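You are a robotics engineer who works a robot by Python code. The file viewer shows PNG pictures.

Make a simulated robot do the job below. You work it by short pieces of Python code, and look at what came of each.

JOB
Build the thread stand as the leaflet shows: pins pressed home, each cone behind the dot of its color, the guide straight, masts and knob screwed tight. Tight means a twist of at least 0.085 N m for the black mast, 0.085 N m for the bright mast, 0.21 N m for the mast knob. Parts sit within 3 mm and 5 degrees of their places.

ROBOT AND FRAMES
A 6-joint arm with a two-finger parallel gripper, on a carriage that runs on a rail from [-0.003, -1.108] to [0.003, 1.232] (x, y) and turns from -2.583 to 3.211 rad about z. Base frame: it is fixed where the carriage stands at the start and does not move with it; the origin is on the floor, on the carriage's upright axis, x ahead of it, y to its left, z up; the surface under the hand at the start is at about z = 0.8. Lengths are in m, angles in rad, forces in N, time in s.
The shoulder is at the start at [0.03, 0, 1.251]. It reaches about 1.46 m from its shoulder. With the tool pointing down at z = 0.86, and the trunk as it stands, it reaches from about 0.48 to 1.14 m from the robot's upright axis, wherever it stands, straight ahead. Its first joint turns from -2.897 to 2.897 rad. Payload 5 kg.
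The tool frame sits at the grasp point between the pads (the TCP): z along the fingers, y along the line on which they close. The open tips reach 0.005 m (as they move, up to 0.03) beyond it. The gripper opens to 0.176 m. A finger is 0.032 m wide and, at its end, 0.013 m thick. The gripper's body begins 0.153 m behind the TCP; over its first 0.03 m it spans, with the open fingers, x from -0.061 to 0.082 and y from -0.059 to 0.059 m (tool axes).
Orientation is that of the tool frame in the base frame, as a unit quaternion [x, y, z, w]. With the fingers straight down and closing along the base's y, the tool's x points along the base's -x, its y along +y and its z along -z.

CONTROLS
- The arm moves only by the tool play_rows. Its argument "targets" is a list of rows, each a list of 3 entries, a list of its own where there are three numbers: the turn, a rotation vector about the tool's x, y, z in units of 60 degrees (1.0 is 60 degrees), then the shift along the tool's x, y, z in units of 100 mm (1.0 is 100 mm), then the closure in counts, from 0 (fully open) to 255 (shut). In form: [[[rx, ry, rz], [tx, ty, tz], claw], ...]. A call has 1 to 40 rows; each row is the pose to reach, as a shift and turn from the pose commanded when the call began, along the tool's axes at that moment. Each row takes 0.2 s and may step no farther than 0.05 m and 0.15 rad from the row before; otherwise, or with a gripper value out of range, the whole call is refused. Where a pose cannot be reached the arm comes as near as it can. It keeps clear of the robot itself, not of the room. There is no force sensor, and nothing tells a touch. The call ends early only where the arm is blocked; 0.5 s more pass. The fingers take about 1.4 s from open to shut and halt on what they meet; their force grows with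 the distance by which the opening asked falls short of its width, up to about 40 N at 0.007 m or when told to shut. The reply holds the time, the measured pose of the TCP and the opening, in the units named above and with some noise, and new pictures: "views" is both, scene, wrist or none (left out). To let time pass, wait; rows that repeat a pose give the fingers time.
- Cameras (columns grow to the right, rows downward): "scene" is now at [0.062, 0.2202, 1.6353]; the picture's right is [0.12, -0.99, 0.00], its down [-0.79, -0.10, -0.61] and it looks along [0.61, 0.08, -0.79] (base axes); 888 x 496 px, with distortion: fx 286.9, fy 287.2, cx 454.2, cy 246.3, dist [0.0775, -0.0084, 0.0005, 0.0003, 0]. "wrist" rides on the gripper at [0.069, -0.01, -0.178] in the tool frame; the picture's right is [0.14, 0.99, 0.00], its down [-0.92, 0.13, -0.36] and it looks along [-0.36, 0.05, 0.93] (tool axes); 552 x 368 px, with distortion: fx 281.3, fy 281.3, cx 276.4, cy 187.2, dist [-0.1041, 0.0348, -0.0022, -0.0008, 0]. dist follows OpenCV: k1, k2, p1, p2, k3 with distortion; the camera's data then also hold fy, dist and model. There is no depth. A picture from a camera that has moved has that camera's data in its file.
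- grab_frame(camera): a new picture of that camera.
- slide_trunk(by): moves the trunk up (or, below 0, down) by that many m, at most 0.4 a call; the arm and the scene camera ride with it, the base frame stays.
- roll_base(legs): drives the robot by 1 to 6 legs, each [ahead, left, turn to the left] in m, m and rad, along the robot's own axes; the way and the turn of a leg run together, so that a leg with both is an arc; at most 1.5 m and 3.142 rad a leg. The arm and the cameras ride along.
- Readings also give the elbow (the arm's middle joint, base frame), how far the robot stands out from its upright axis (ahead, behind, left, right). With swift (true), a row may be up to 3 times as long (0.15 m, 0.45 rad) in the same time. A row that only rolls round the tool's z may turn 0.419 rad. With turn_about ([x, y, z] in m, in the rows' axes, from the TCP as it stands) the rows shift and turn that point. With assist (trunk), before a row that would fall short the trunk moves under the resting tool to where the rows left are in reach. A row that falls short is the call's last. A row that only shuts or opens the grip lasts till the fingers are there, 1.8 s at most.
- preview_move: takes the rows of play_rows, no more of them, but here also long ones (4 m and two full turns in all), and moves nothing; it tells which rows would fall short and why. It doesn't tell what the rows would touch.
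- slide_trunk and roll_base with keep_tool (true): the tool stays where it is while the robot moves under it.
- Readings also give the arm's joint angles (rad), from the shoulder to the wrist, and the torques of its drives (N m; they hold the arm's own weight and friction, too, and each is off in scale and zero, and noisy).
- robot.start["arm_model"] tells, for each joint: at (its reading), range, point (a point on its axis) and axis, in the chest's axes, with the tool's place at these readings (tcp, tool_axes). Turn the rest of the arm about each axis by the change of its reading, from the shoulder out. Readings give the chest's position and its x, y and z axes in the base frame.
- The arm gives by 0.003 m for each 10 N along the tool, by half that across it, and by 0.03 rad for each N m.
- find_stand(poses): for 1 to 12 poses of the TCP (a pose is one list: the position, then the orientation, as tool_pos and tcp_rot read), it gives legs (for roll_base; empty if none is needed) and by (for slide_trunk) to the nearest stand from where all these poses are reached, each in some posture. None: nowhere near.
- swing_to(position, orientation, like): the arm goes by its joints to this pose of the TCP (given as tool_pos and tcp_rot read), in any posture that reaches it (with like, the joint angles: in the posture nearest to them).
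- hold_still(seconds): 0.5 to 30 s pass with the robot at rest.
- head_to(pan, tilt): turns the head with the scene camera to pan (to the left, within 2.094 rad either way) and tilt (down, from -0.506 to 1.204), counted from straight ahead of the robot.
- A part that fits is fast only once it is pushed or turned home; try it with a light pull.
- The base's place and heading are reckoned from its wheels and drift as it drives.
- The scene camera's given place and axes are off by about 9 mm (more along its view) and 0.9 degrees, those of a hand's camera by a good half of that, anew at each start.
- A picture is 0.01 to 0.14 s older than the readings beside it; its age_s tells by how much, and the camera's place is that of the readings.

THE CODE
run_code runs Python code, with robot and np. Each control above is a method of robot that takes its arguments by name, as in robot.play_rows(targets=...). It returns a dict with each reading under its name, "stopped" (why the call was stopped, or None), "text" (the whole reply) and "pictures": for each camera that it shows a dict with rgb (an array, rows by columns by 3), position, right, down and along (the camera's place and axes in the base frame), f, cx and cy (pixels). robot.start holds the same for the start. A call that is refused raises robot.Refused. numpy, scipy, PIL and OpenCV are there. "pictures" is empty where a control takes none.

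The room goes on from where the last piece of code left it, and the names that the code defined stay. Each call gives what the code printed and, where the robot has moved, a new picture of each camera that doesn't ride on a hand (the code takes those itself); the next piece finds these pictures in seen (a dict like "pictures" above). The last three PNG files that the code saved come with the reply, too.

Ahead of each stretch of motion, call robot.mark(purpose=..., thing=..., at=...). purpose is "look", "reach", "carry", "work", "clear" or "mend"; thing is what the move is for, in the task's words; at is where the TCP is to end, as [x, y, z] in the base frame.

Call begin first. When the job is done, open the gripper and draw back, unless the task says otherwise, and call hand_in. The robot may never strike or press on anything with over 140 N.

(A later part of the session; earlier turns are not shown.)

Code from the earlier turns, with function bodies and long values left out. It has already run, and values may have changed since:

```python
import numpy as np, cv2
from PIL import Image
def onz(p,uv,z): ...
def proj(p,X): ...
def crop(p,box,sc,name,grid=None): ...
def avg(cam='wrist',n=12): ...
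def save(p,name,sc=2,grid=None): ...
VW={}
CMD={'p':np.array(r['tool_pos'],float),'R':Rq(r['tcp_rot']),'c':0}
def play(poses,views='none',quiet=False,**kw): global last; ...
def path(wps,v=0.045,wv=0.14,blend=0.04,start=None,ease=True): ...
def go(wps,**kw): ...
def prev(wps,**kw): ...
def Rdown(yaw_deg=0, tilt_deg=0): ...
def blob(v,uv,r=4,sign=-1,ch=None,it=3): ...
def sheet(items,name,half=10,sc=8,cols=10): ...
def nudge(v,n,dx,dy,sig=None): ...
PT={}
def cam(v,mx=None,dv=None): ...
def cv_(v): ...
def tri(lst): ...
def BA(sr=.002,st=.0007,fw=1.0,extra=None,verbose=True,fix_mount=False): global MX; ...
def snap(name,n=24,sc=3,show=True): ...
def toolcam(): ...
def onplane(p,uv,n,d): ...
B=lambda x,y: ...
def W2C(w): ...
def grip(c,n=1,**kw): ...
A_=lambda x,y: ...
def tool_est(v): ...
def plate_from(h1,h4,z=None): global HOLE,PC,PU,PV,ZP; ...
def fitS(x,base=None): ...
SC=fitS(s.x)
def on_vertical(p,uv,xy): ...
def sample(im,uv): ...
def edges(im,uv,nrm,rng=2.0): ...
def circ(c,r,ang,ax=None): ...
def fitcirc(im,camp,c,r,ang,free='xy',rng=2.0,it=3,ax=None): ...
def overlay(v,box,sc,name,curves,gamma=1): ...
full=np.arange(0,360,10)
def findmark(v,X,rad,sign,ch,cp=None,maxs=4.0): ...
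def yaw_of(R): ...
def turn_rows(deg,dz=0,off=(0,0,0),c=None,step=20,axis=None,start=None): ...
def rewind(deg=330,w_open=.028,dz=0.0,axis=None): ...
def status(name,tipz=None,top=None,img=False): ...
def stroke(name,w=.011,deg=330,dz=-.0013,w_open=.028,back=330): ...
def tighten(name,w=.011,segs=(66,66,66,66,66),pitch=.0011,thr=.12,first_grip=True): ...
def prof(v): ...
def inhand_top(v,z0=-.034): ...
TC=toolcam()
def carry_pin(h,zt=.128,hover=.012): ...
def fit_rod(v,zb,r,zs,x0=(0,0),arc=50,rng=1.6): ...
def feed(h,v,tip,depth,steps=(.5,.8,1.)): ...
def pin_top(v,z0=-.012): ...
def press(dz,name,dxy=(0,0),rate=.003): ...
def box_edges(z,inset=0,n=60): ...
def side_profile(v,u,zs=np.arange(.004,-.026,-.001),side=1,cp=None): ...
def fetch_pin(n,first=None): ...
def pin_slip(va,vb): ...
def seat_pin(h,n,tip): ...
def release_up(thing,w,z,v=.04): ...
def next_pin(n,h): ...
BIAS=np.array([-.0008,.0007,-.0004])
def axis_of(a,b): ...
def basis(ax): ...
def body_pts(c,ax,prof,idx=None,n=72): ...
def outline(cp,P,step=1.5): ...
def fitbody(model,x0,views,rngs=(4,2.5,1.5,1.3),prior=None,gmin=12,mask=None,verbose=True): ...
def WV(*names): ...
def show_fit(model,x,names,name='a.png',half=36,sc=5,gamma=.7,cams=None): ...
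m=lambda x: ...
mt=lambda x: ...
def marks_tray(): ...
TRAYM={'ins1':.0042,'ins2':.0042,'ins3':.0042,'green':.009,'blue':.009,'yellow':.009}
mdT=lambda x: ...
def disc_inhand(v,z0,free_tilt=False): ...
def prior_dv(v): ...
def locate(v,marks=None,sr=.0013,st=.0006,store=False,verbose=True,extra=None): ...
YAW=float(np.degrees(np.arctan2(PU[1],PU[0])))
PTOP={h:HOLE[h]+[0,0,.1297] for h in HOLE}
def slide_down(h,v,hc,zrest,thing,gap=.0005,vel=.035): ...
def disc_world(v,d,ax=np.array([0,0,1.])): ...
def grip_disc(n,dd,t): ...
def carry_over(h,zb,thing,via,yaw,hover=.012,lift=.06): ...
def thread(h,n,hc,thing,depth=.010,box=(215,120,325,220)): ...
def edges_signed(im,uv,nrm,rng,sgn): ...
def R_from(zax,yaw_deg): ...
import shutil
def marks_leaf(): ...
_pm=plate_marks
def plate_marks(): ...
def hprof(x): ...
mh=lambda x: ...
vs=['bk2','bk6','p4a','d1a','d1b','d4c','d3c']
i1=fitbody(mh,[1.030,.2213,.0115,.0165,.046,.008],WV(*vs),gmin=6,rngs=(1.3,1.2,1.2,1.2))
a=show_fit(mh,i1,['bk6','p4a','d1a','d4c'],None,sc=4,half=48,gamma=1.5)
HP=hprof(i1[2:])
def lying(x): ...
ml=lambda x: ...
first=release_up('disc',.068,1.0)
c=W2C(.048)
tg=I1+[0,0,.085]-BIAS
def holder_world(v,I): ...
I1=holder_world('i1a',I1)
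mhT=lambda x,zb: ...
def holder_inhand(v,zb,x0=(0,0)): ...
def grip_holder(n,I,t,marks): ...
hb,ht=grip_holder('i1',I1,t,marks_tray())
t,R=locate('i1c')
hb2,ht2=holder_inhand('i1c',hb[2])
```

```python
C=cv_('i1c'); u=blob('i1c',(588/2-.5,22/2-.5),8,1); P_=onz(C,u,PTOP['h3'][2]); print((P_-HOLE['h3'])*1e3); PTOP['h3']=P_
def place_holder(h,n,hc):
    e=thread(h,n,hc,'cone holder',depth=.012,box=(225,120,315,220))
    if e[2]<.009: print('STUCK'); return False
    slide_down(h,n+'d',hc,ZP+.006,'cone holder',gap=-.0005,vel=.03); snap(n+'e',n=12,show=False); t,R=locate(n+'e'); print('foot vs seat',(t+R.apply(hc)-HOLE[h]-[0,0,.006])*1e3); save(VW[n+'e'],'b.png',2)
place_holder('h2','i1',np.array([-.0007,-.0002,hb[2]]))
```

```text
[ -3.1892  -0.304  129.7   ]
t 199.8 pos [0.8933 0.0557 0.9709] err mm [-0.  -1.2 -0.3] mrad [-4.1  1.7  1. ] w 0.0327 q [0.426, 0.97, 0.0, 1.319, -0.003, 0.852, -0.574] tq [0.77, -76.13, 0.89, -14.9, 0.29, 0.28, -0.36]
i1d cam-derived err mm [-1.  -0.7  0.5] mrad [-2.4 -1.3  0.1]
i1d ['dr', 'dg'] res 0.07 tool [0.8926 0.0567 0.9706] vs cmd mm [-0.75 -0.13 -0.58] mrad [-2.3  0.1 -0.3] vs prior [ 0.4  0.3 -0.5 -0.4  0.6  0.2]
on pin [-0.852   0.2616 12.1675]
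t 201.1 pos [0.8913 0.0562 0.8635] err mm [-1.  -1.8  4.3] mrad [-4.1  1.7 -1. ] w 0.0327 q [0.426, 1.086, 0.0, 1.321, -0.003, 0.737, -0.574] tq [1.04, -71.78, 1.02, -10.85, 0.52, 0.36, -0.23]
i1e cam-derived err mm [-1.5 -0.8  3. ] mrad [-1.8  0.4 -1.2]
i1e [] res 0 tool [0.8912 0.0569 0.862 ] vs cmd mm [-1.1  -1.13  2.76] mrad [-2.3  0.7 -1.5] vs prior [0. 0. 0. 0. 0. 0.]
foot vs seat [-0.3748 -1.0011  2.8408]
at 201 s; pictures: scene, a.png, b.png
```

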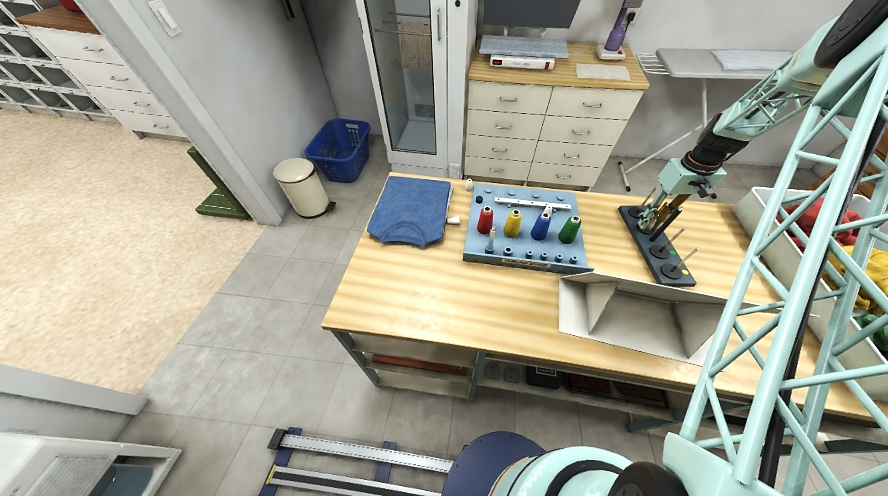

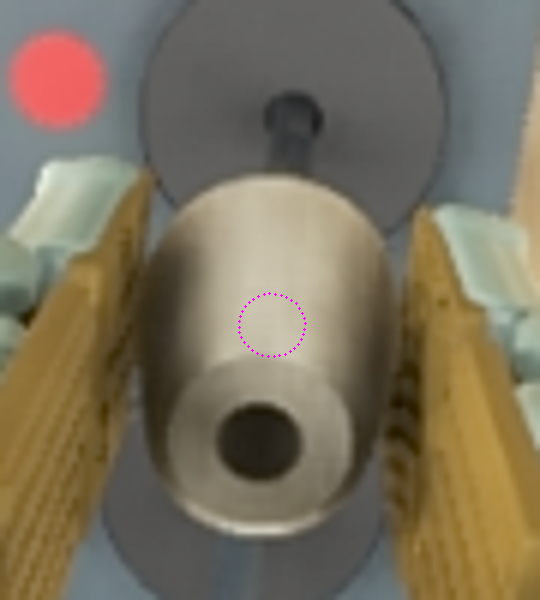

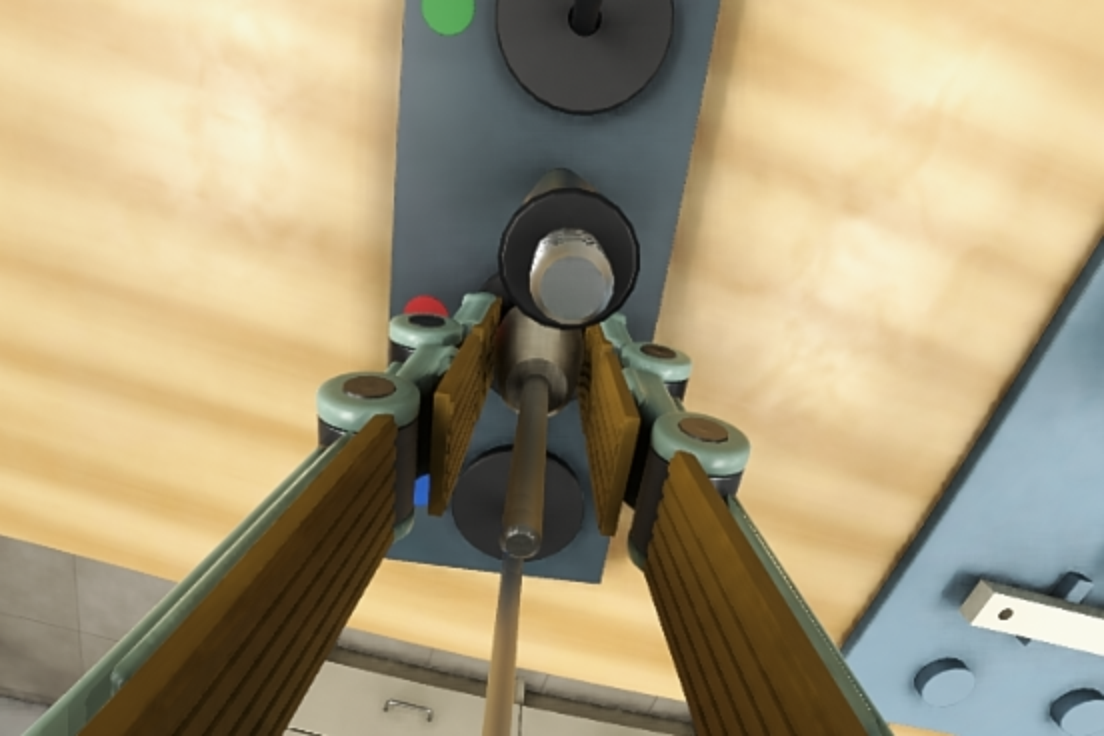

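```python
C=cv_('i1e'); print('pin top',(onz(C,(520/2-.5,542/2-.5),ZP+.1297)-HOLE['h2'])*1e3)
first=release_up('cone holder',.046,1.03)
snap('i1f',n=12,show=False); t,R=locate('i1f'); C=cv_('i1f')
print('pin top',proj(C,HOLE['h2']+[0,0,.1297]))
ims=[]
for v in('i1e','i1f'):
    C=cv_(v); overlay(v,(235,145,305,285),7,'/tmp/t.png',[proj(C,circ(HOLE['h2']+[0,0,.052],.0098,full)),proj(C,circ(HOLE['h2']+[0,0,.1297],.0025,full))],.7); ims.append(np.array(Image.open('/tmp/t.png')))
Image.fromarray(np.hstack(ims)).save('a.png')
```

```text
pin top [  0.4964  -1.2476 129.7   ]
i1f cam-derived err mm [ 0.8 -1.5  1. ] mrad [-3.1 -0.3 -1.6]
i1f [] res 0 tool [0.892  0.0568 0.8592] vs cmd mm [-0.23 -1.21  0.02] mrad [-2.9  0.3 -0.7] vs prior [0. 0. 0. 0. 0. 0.]
pin top [263.4021 273.249 ]
at 202 s; pictures: scene, t.png, a.png
```

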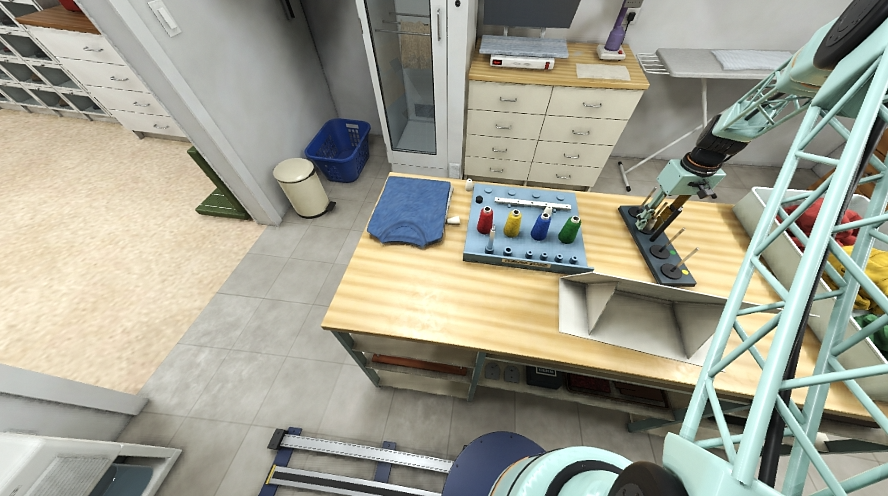

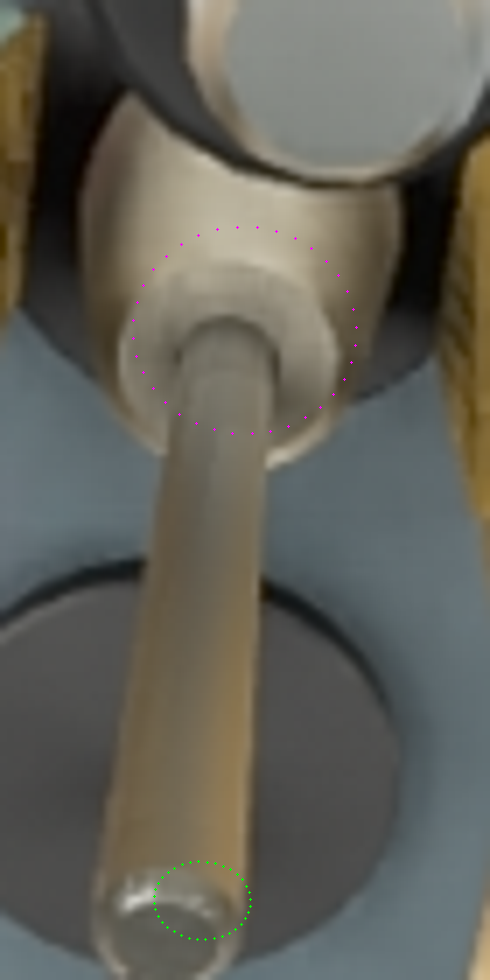

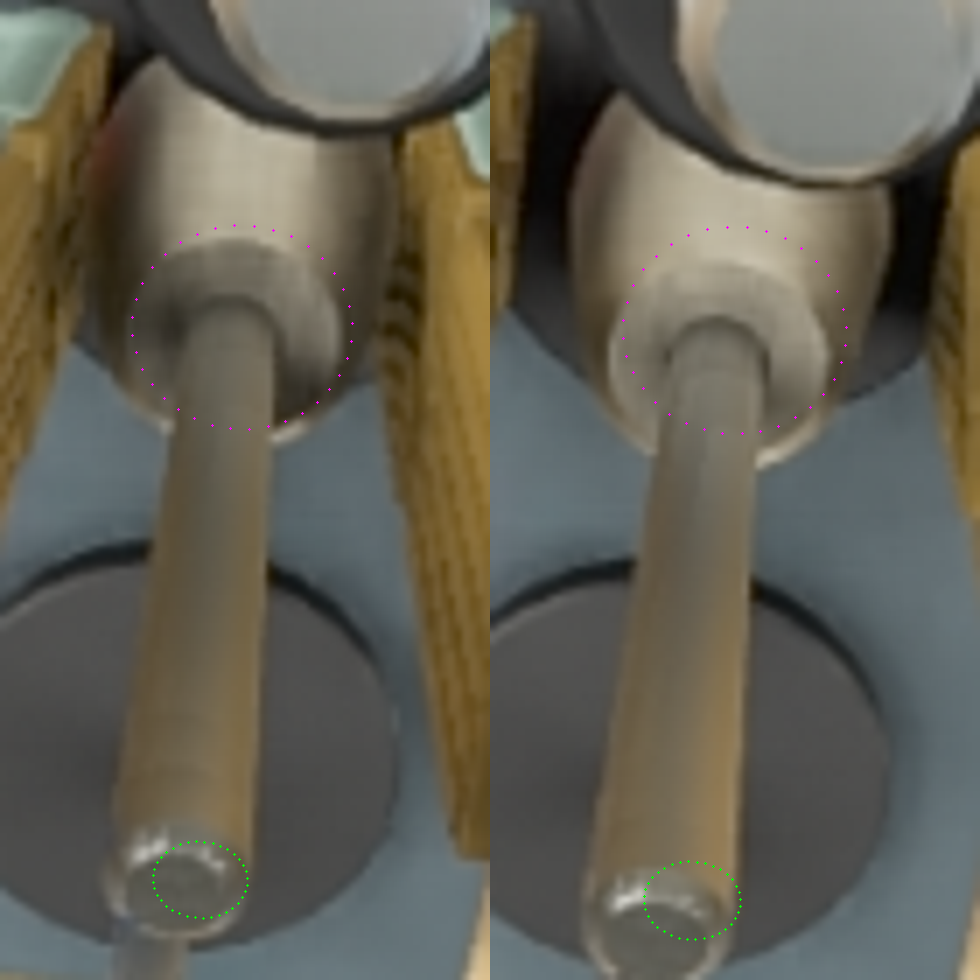

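```python
save(VW['i1f'],'w.png',3)
VW['Si1']=avg('scene',10); 
overlay('Si1',(625,200,670,245),20,'b.png',[proj(SC,circ(HOLE['h2']+[0,0,.006],.029,full)),proj(SC,circ(HOLE['h2']+[0,0,.006],.0164,full)),proj(SC,circ(HOLE['h2']+[0,0,.052],.011,full))],.7)
MT=np.r_[PC[:2]+[0,-.0003],.9842]
for v in('d2c','i1c','d2e','i1e','i1f'):
    C=cv_(v); print(v,fitcirc(VW[v]['rgb'],C,MT,.003,full,'xyr',rng=4 if v[-1] in 'ef' else 1.5,it=4))
```

```text
d2c (array([0.838 , 0.0489, 0.9842]), np.float64(0.003918438586653221), 0.21660202107108179)
i1c (array([0.8376, 0.0491, 0.9842]), np.float64(0.0038891727884038086), 0.19071989241267331)
d2e (array([0.8387, 0.0485, 0.9842]), np.float64(0.0036421724980313275), 0.24083933381361078)
i1e (array([0.8378, 0.0487, 0.9842]), np.float64(0.003229182141256392), 0.4332799715676746)
i1f (array([0.8388, 0.0481, 0.9842]), np.float64(0.0037256380488701023), 0.42266129352721293)
at 202 s; pictures: w.png, b.png
```

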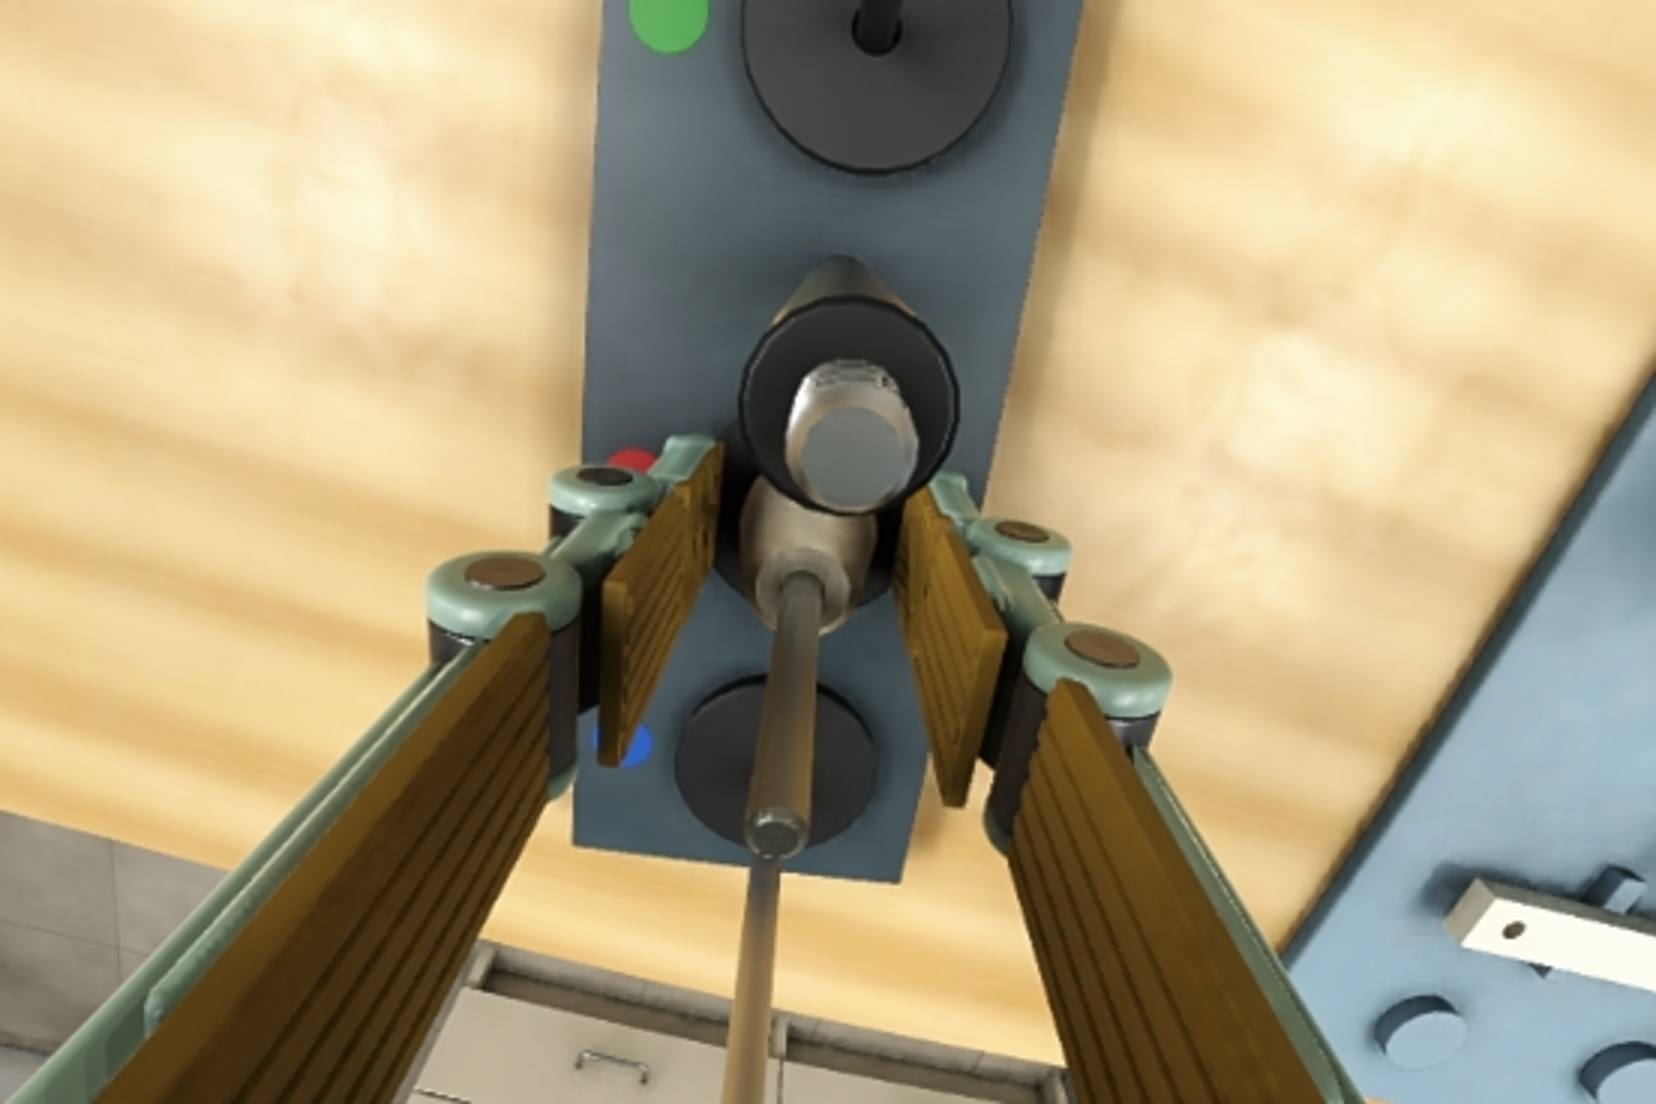

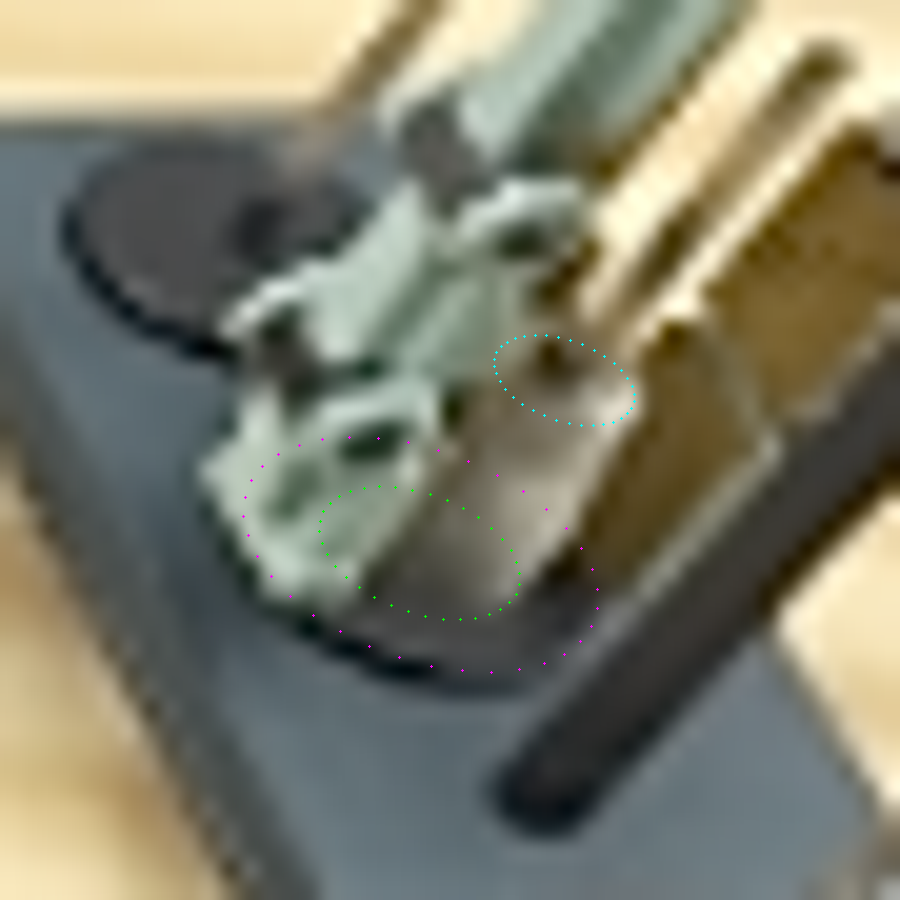

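```python
MT=np.r_[.8379,.0490,.9842]
cFL=PC+.1775*PU+.0447*PV; cFR=PC+.1775*PU-.0603*PV
q=lambda a:np.array(a)/3-.5
t,R=locate('i1f',{'g1':(PT['g1'],.0038,-1,None)},extra=[(MT,q((853,456)),1.5),(cFL,q((901,883)),.4),(cFR,q((573,846)),.4),(_pm()['dg'][0],q((669,11)),.7)])
C=cv_('i1f'); ptop=onz(C,q((777,834)),ZP+.1297); print('pin top',(ptop-HOLE['h2'])*1e3)
def on_pin(C,uv,h,ptop):
    zs=np.arange(.03,.14,.0002); a=HOLE[h]-[0,0,.005]; P=a+(ptop-a)*((zs+.005)/(ptop[2]-a[2]))[:,None]
    d=np.linalg.norm(proj(C,P)-uv,axis=1); return zs[d.argmin()],d.min()
print(on_pin(C,(235+228/7-.5,145+360/7-.5),'h2',ptop))
# disc thickness on the plate from a clear side view
md=lambda x:body_pts(np.r_[x[:2],ZP+x[2]],np.array([0,0,1.]),[(.0292,0),(.0292,-x[2])])
x=fitbody(md,list(HOLE['h1'][:2])+[.006],WV('i1a','i1f','d2e','d3c'),rngs=(1.5,1.2,1.2)); show_fit(md,x,['i1a','i1f','d2e','d3c'],'a.png',sc=4,half=48)
```

```text
i1f ['g1'] res 1.4 tool [0.891  0.0576 0.859 ] vs cmd mm [-1.22 -0.42 -0.18] mrad [-3.1 -0.6 -1.2] vs prior [-0.1 -0.9 -0.5 -1.   0.8 -0.2]
pin top [  1.1524  -0.4196 129.7   ]
(np.float64(0.055199999999999846), np.float64(0.020755189869007203))
fit [0.9711 0.0699 0.0073] med res 0.25 n 285
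at 202 s; pictures: t.png, a.png
```

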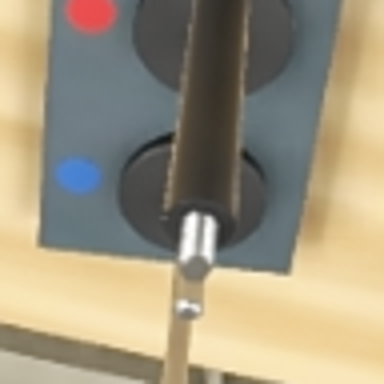

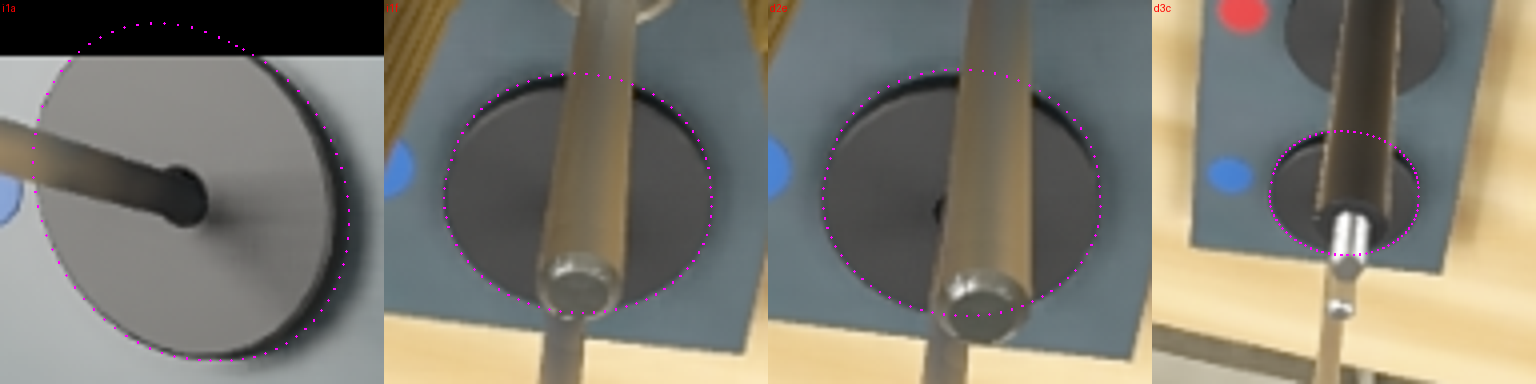

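```python
ZD=ZP+.0082
c=W2C(.048); I2=np.array([.9186,.4078,.8088]); tg=I2+[0,0,.085]-BIAS
robot.mark(purpose='reach',thing='cone holder',at=list(map(float,tg)))
go(first+[([.915,.36,1.0],Rdown(-3),c),(tg+[0,0,.05],Rdown(-5),c),(tg,None,c)],blend=.05)
snap('i2a',sc=2); TRAYM.pop('ins1'); TRAYM.pop('ins2'); t,R=locate('i2a',marks_tray()); I2=holder_world('i2a',I2)
hb,ht=grip_holder('i2',I2,t,marks_tray()); assert .029<last['gripper_width']<.035
carry_over('h3',hb[2],'cone holder',[([.90,.33,1.0],None,None),([.79,.16,1.02],Rdown(6),None)],YAW,hover=.016,lift=.08)
snap('i2c',sc=2); t,R=locate('i2c'); hb2,ht2=holder_inhand('i2c',hb[2]); print('err',(PTOP['h3']-t-R.apply(hb2))*1e3)
```

```text
t 205.2 pos [0.9189 0.4058 0.8944] err mm [-0.5 -1.3  0.2] mrad [-3.9  2.2  1.2] w 0.048 q [0.045, 0.984, 0.0, 1.499, -0.005, 0.66, 0.051] tq [1.04, -74.49, 1.39, -11.79, 0.04, 0.26, -0.26]
i2a cam-derived err mm [-0.6  0.2 -0.1] mrad [-2.2  0.5 -1. ]
i2a ['g2', 'g5'] res 0.11 tool [0.9189 0.4069 0.8936] vs cmd mm [-0.49 -0.25 -0.6 ] mrad [-2.1  1.  -0.1] vs prior [ 0.2 -0.   0.2 -0.1  0.1  0.3]
fit [0.9184 0.4078] med res 0.14 n 88
outline [0.9184 0.4078] hole [0.9191 0.4084 0.8548]
t 207.3 pos [0.9179 0.4078 0.8415] err mm [-1.3 -0.6 -0.6] mrad [0.  0.  1.2] w 0.0329 q [0.045, 1.045, 0.0, 1.496, -0.002, 0.597, 0.047] tq [0.97, -75.5, 0.45, -11.21, 0.2, -0.08, -0.16]
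i2b cam-derived err mm [-1.6 -1.4 -1.7] mrad [-2.  -3.1 -0.6]
i2b ['g2', 'g4', 'g5'] res 0.19 tool [0.9182 0.408  0.8406] vs cmd mm [-1.09 -0.38 -1.49] mrad [ 0.  -2.  -0.3] vs prior [ 0.4 -0.1 -0.1  0.3  0.4  0.6]
zb 0.031807097072538815
top hole [ -2.4    2.99 -14.19] foot [-2.45  1.44 30.81] 0.34
t 210.3 pos [0.7809 0.0385 0.9979] err mm [-0.3 -1.2  0.2] mrad [ 0.  0. -1.] w 0.0329 q [0.499, 0.829, 0.0, 1.597, 0.002, 0.716, -0.651] tq [2.01, -68.87, 1.02, -14.92, 0.33, 0.48, -0.38]
i2c cam-derived err mm [-0.6 -0.5 -0.7] mrad [-0.2 -2.2 -1.1]
i2c ['dg', 'dy', 'Lr', 'Ly'] res 0.1 tool [0.7804 0.0392 0.9967] vs cmd mm [-0.73 -0.5  -0.97] mrad [ 0.7 -1.  -1.9] vs prior [ 0.1  0.4 -0.4 -0.4  0.2  0.2]
top hole [ -1.11  -0.2  -14.19] foot [-0.53 -0.19 30.81] 0.05
err [ -0.6527   1.2858 -15.4334]
at 210 s; pictures: scene, w.png, a.png
```

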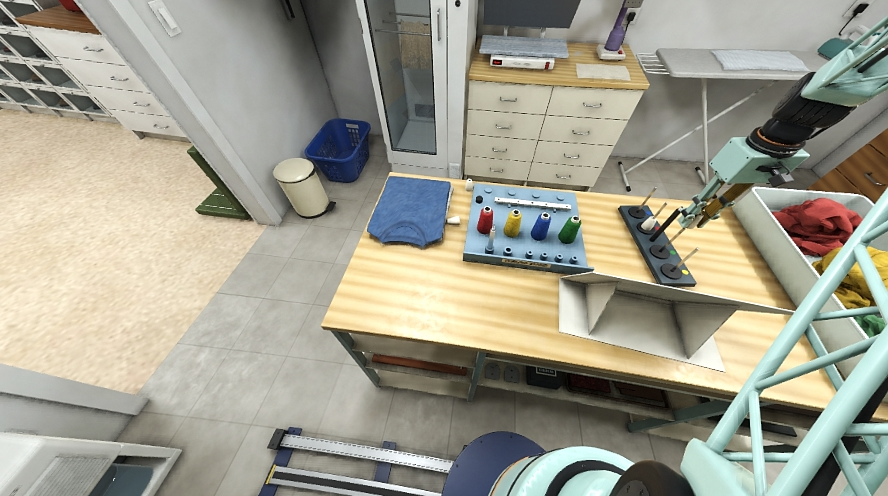

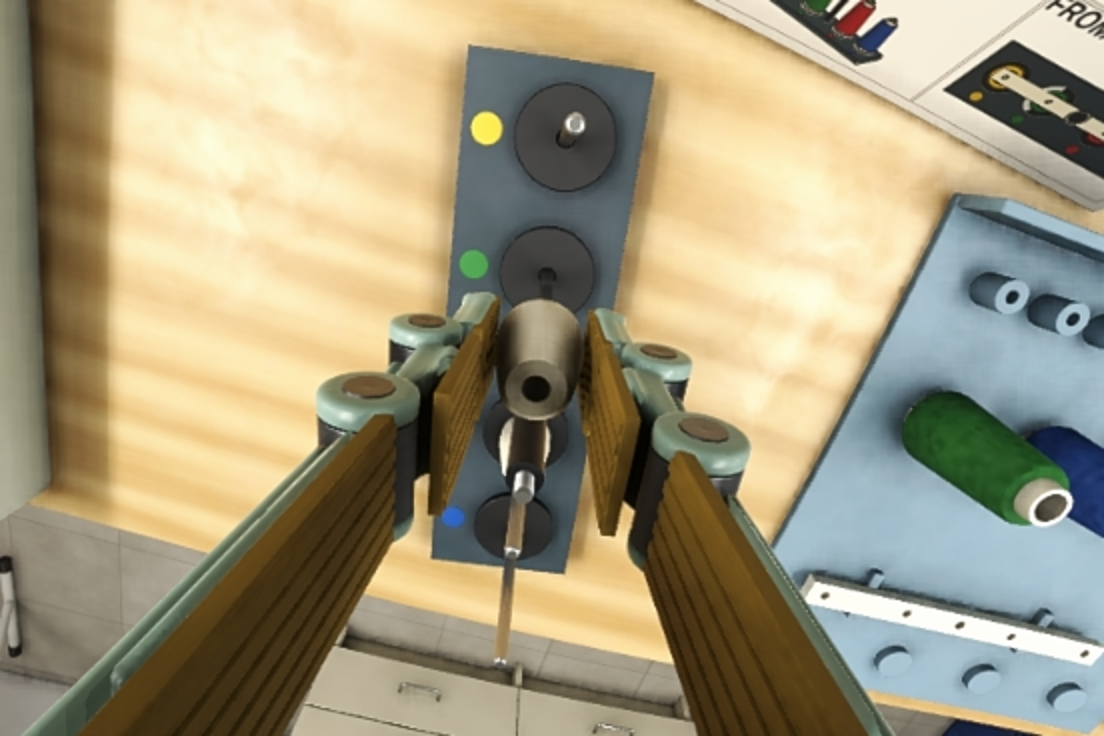

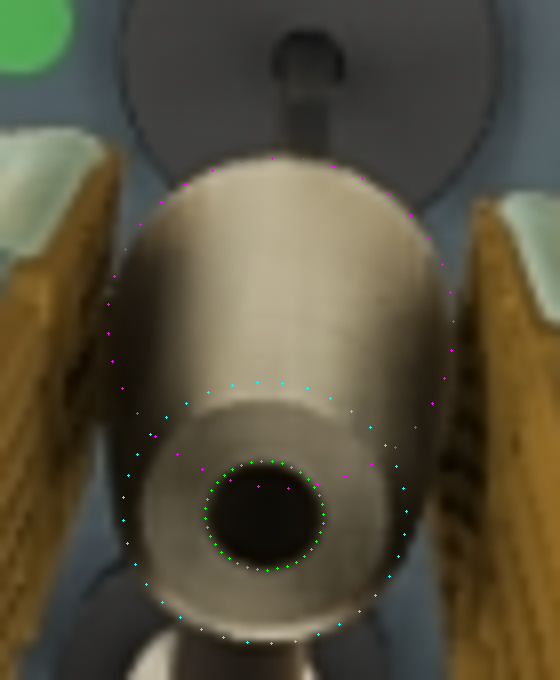

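```python
C=cv_('i2c'); u=blob('i2c',(574/2-.5,123/2-.5),8,1); P_=onz(C,u,PTOP['h4'][2]); print((P_-HOLE['h4'])*1e3); PTOP['h4']=P_
def place_holder(h,n,hc):
    e=thread(h,n,hc,'cone holder',depth=.012,box=(225,120,315,220))
    if e[2]<.009: print('STUCK'); return False
    slide_down(h,n+'d',hc,ZD,'cone holder',gap=0,vel=.03); snap(n+'e',n=12,show=False); t,R=locate(n+'e'); print('foot vs seat',(t+R.apply(hc)-np.r_[HOLE[h][:2],ZD])*1e3); save(VW[n+'e'],'b.png',2)
place_holder('h3','i2',np.array([-.0006,-.0002,hb[2]]))
```

```text
[ -1.7312   0.7778 129.7   ]
t 211.9 pos [0.7799 0.0398 0.9703] err mm [-0.5 -1.2  0.1] mrad [ 0.2 -2.  -1. ] w 0.0329 q [0.499, 0.857, 0.0, 1.607, 0.002, 0.675, -0.649] tq [1.72, -70.59, 0.89, -12.29, 0.13, 0.26, -0.22]
i2d cam-derived err mm [0.9 0.  0.7] mrad [ 0.9 -4.5 -2.9]
i2d ['db', 'dg', 'dy', 'Ly'] res 0.17 tool [0.7794 0.0407 0.9696] vs cmd mm [-1.08 -0.3  -0.61] mrad [ 0.7 -3.7 -2.1] vs prior [-0.5 -0.1  0.2 -1.4  0.1 -0.1]
on pin [ 0.2681 -0.2015 11.6386]
t 213.6 pos [0.783  0.0415 0.862 ] err mm [-0.9  0.4  1.6] mrad [ 0.2 -2.  -1. ] w 0.0329 q [0.496, 0.988, 0.0, 1.599, 0.002, 0.553, -0.648] tq [1.5, -71.52, 1.15, -9.91, 0.36, 0.17, -0.41]
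i2e cam-derived err mm [-1.   0.3  1.3] mrad [ 2.1 -2.7 -2.4]
i2e ['db', 'dr', 'dy'] res 0.41 tool [0.7828 0.0409 0.8606] vs cmd mm [-1.06 -0.24  0.27] mrad [ 1.8 -3.2 -2.2] vs prior [ 0.  -0.5 -0.1 -0.3 -0.7 -0.3]
foot vs seat [0.0092 0.0933 0.8772]
at 214 s; pictures: scene, a.png, b.png
```

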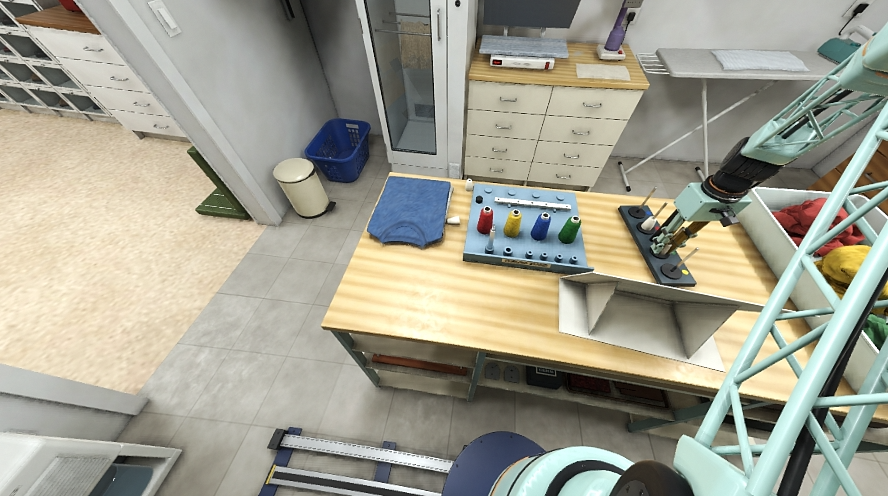

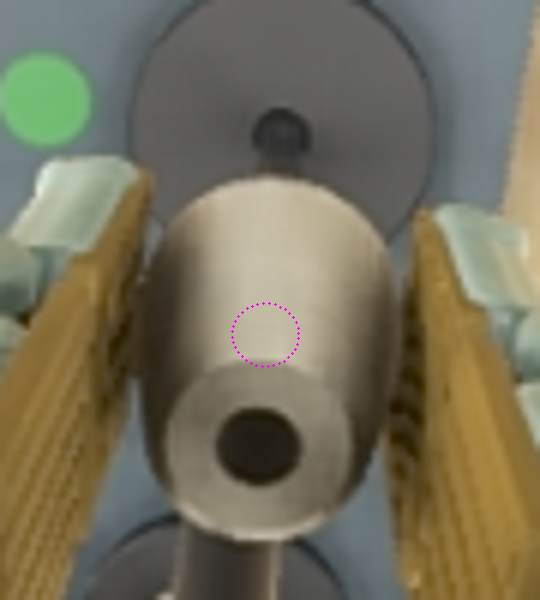

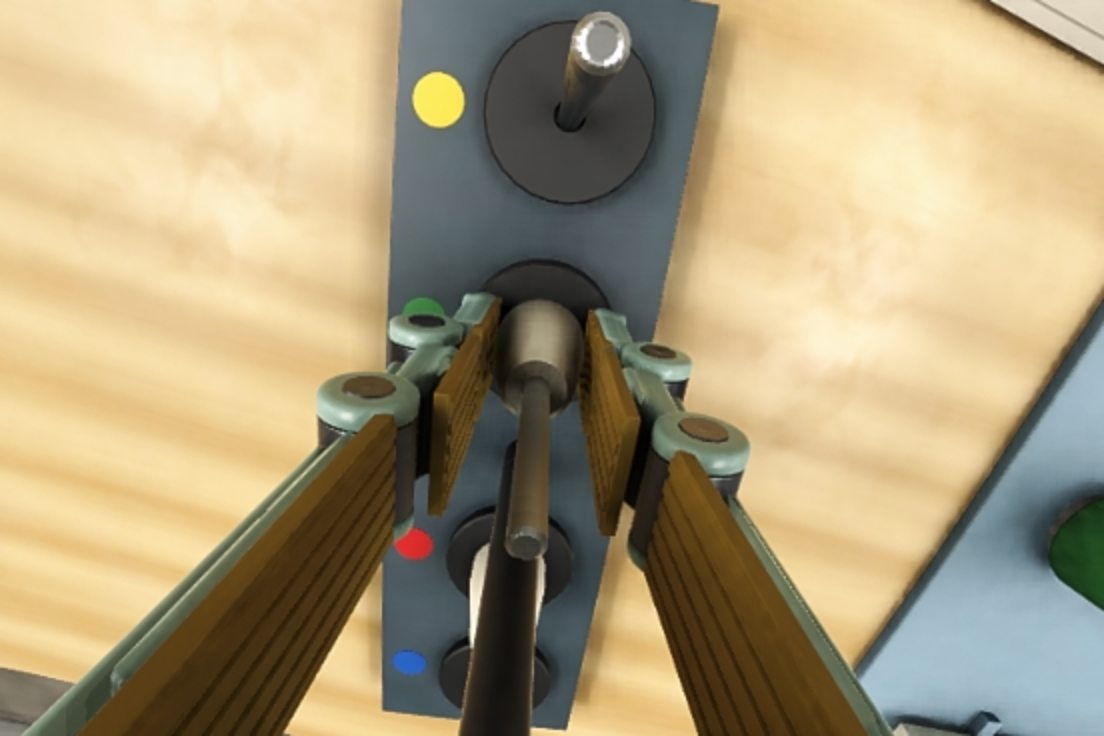

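```python
C=cv_('i2e'); P_=onz(C,(602/2-.5,42/2-.5),PTOP['h4'][2]); print((P_-HOLE['h4'])*1e3); PTOP['h4']=(PTOP['h4']+P_)/2
C=cv_('d3a'); print('tray edge',onz(C,(445/2-.5,604/2-.5),.8085),onz(C,(700/2-.5,611/2-.5),.8085))
first=release_up('cone holder',.046,1.03); c=W2C(.048)
I3=np.array([1.0457,.7309,.8]); tg=I3+[0,.002,.085]-BIAS
robot.mark(purpose='reach',thing='cone holder',at=list(map(float,tg)))
wps=first+[([.80,.15,1.03],Rdown(22),c),([1.03,.70,.98],Rdown(88),c),(tg+[0,0,.04],Rdown(90),c),(tg,None,c)]
prev(wps,blend=.05); go(wps,blend=.05)
snap('i3a',sc=3); TRAYM.pop('ins3'); t,R=locate('i3a',marks_tray()); I3=holder_world('i3a',I3)
```

```text
[ -1.8839   0.5933 129.7   ]
tray edge [1.0761 0.7073 0.8085] [0.9471 0.7079 0.8085]
23 every row is in reach
t 219.4 pos [1.0441 0.7319 0.8849] err mm [-2.4 -0.3 -0.5] mrad [-5.7  0.   1.4] w 0.0481 q [-0.274, 1.239, 0.0, 0.869, -0.005, 1.037, -1.292] tq [2.0, -85.21, 0.47, -15.67, 0.22, 0.63, -0.17]
i3a cam-derived err mm [ 0.8  0.2 -0.3] mrad [-4.9  0.  -1.2]
i3a [] res 0 tool [1.0458 0.7323 0.8841] vs cmd mm [-0.68  0.13 -1.34] mrad [-4.6 -0.3 -0.3] vs prior [0. 0. 0. 0. 0. 0.]
fit [1.0437 0.729 ] med res 0.15 n 88
outline [1.0437 0.729 ] hole [1.0437 0.7291 0.846 ]
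at 219 s; pictures: scene, w.png
```

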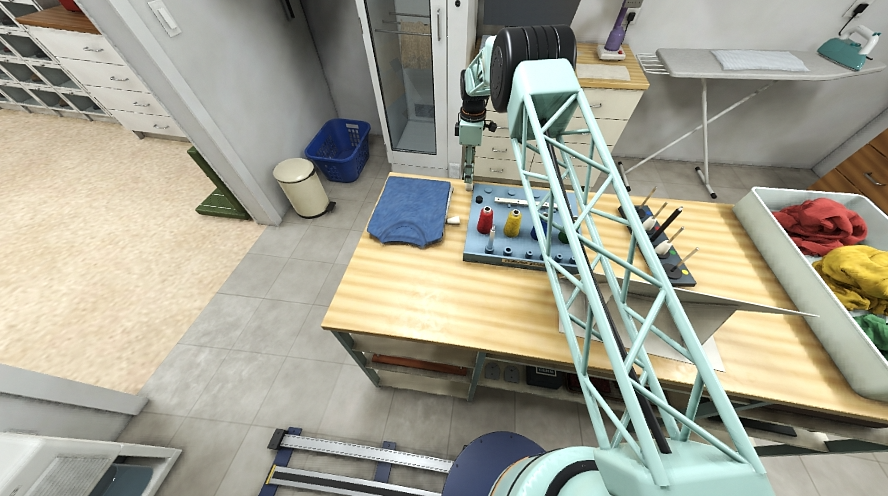

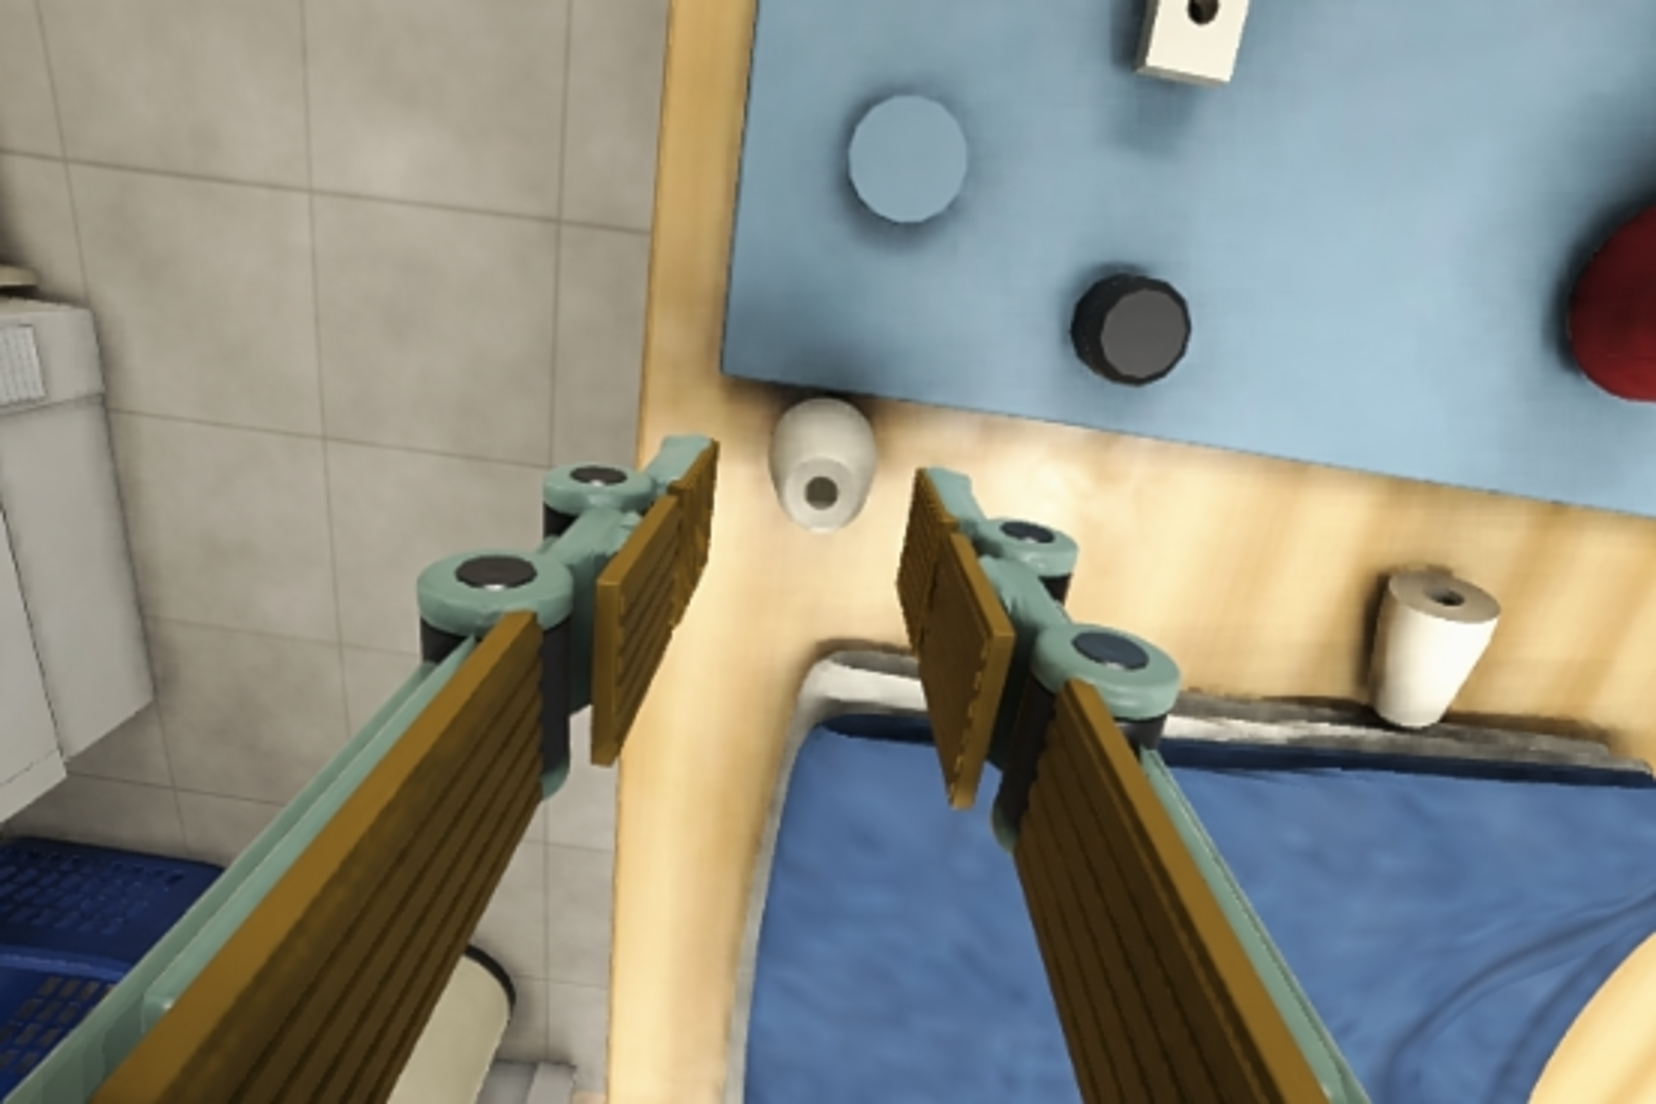

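```python
hb,ht=grip_holder('i3',I3,t,marks_tray()); shutil.copy('a.png','b.png'); assert .029<last['gripper_width']<.035
carry_over('h4',hb[2],'cone holder',[([1.0,.63,1.0],Rdown(80),None),([.72,.15,1.02],Rdown(15),None)],YAW,hover=.016,lift=.08)
snap('i3c',sc=2); t,R=locate('i3c'); hb2,ht2=holder_inhand('i3c',hb[2]); print('err',(PTOP['h4']-t-R.apply(hb2))*1e3)
```

```text
t 221.6 pos [1.0417 0.7287 0.8328] err mm [-2.7 -0.2 -0.9] mrad [-2.8  0.   1.4] w 0.0327 q [-0.272, 1.286, 0.0, 0.874, -0.003, 0.984, -1.295] tq [2.02, -86.02, -0.1, -16.33, 0.18, 0.32, -0.4]
i3b cam-derived err mm [-1.2 -1.2  0.4] mrad [-2.4  1.3 -1. ]
i3b [] res 0 tool [1.0426 0.7283 0.8325] vs cmd mm [-1.78 -0.55 -1.16] mrad [-2.   0.3 -0.2] vs prior [0. 0. 0. 0. 0. 0.]
zb 0.03250640047050679
top hole [ -0.68   0.03 -13.49] foot [-0.66 -0.19 31.51] 0.04
t 226.3 pos [0.7018 0.0277 1.0016] err mm [-1.7 -0.6  3.2] mrad [ 0.3 -4.  -1. ] w 0.0327 q [0.56, 0.763, 0.0, 1.763, 0.002, 0.614, -0.714] tq [1.29, -63.77, 0.82, -11.95, 0.4, 0.54, -0.41]
i3c cam-derived err mm [ 0.3 -0.9  2.2] mrad [-1.5 -5.2  0.9]
i3c ['db', 'dr', 'dy', 'Lr'] res 0.32 tool [0.7028 0.0278 0.999 ] vs cmd mm [-0.74 -0.57  0.65] mrad [-0.7 -5.1 -0.2] vs prior [-0.8 -0.1  0.2 -0.2  0.  -1.1]
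top hole [ -0.98  -0.03 -13.49] foot [-0.57 -0.17 31.51] 0.08
err [ -0.8204   1.3788 -17.0583]
at 226 s; pictures: scene, b.png, w.png, a.png
```

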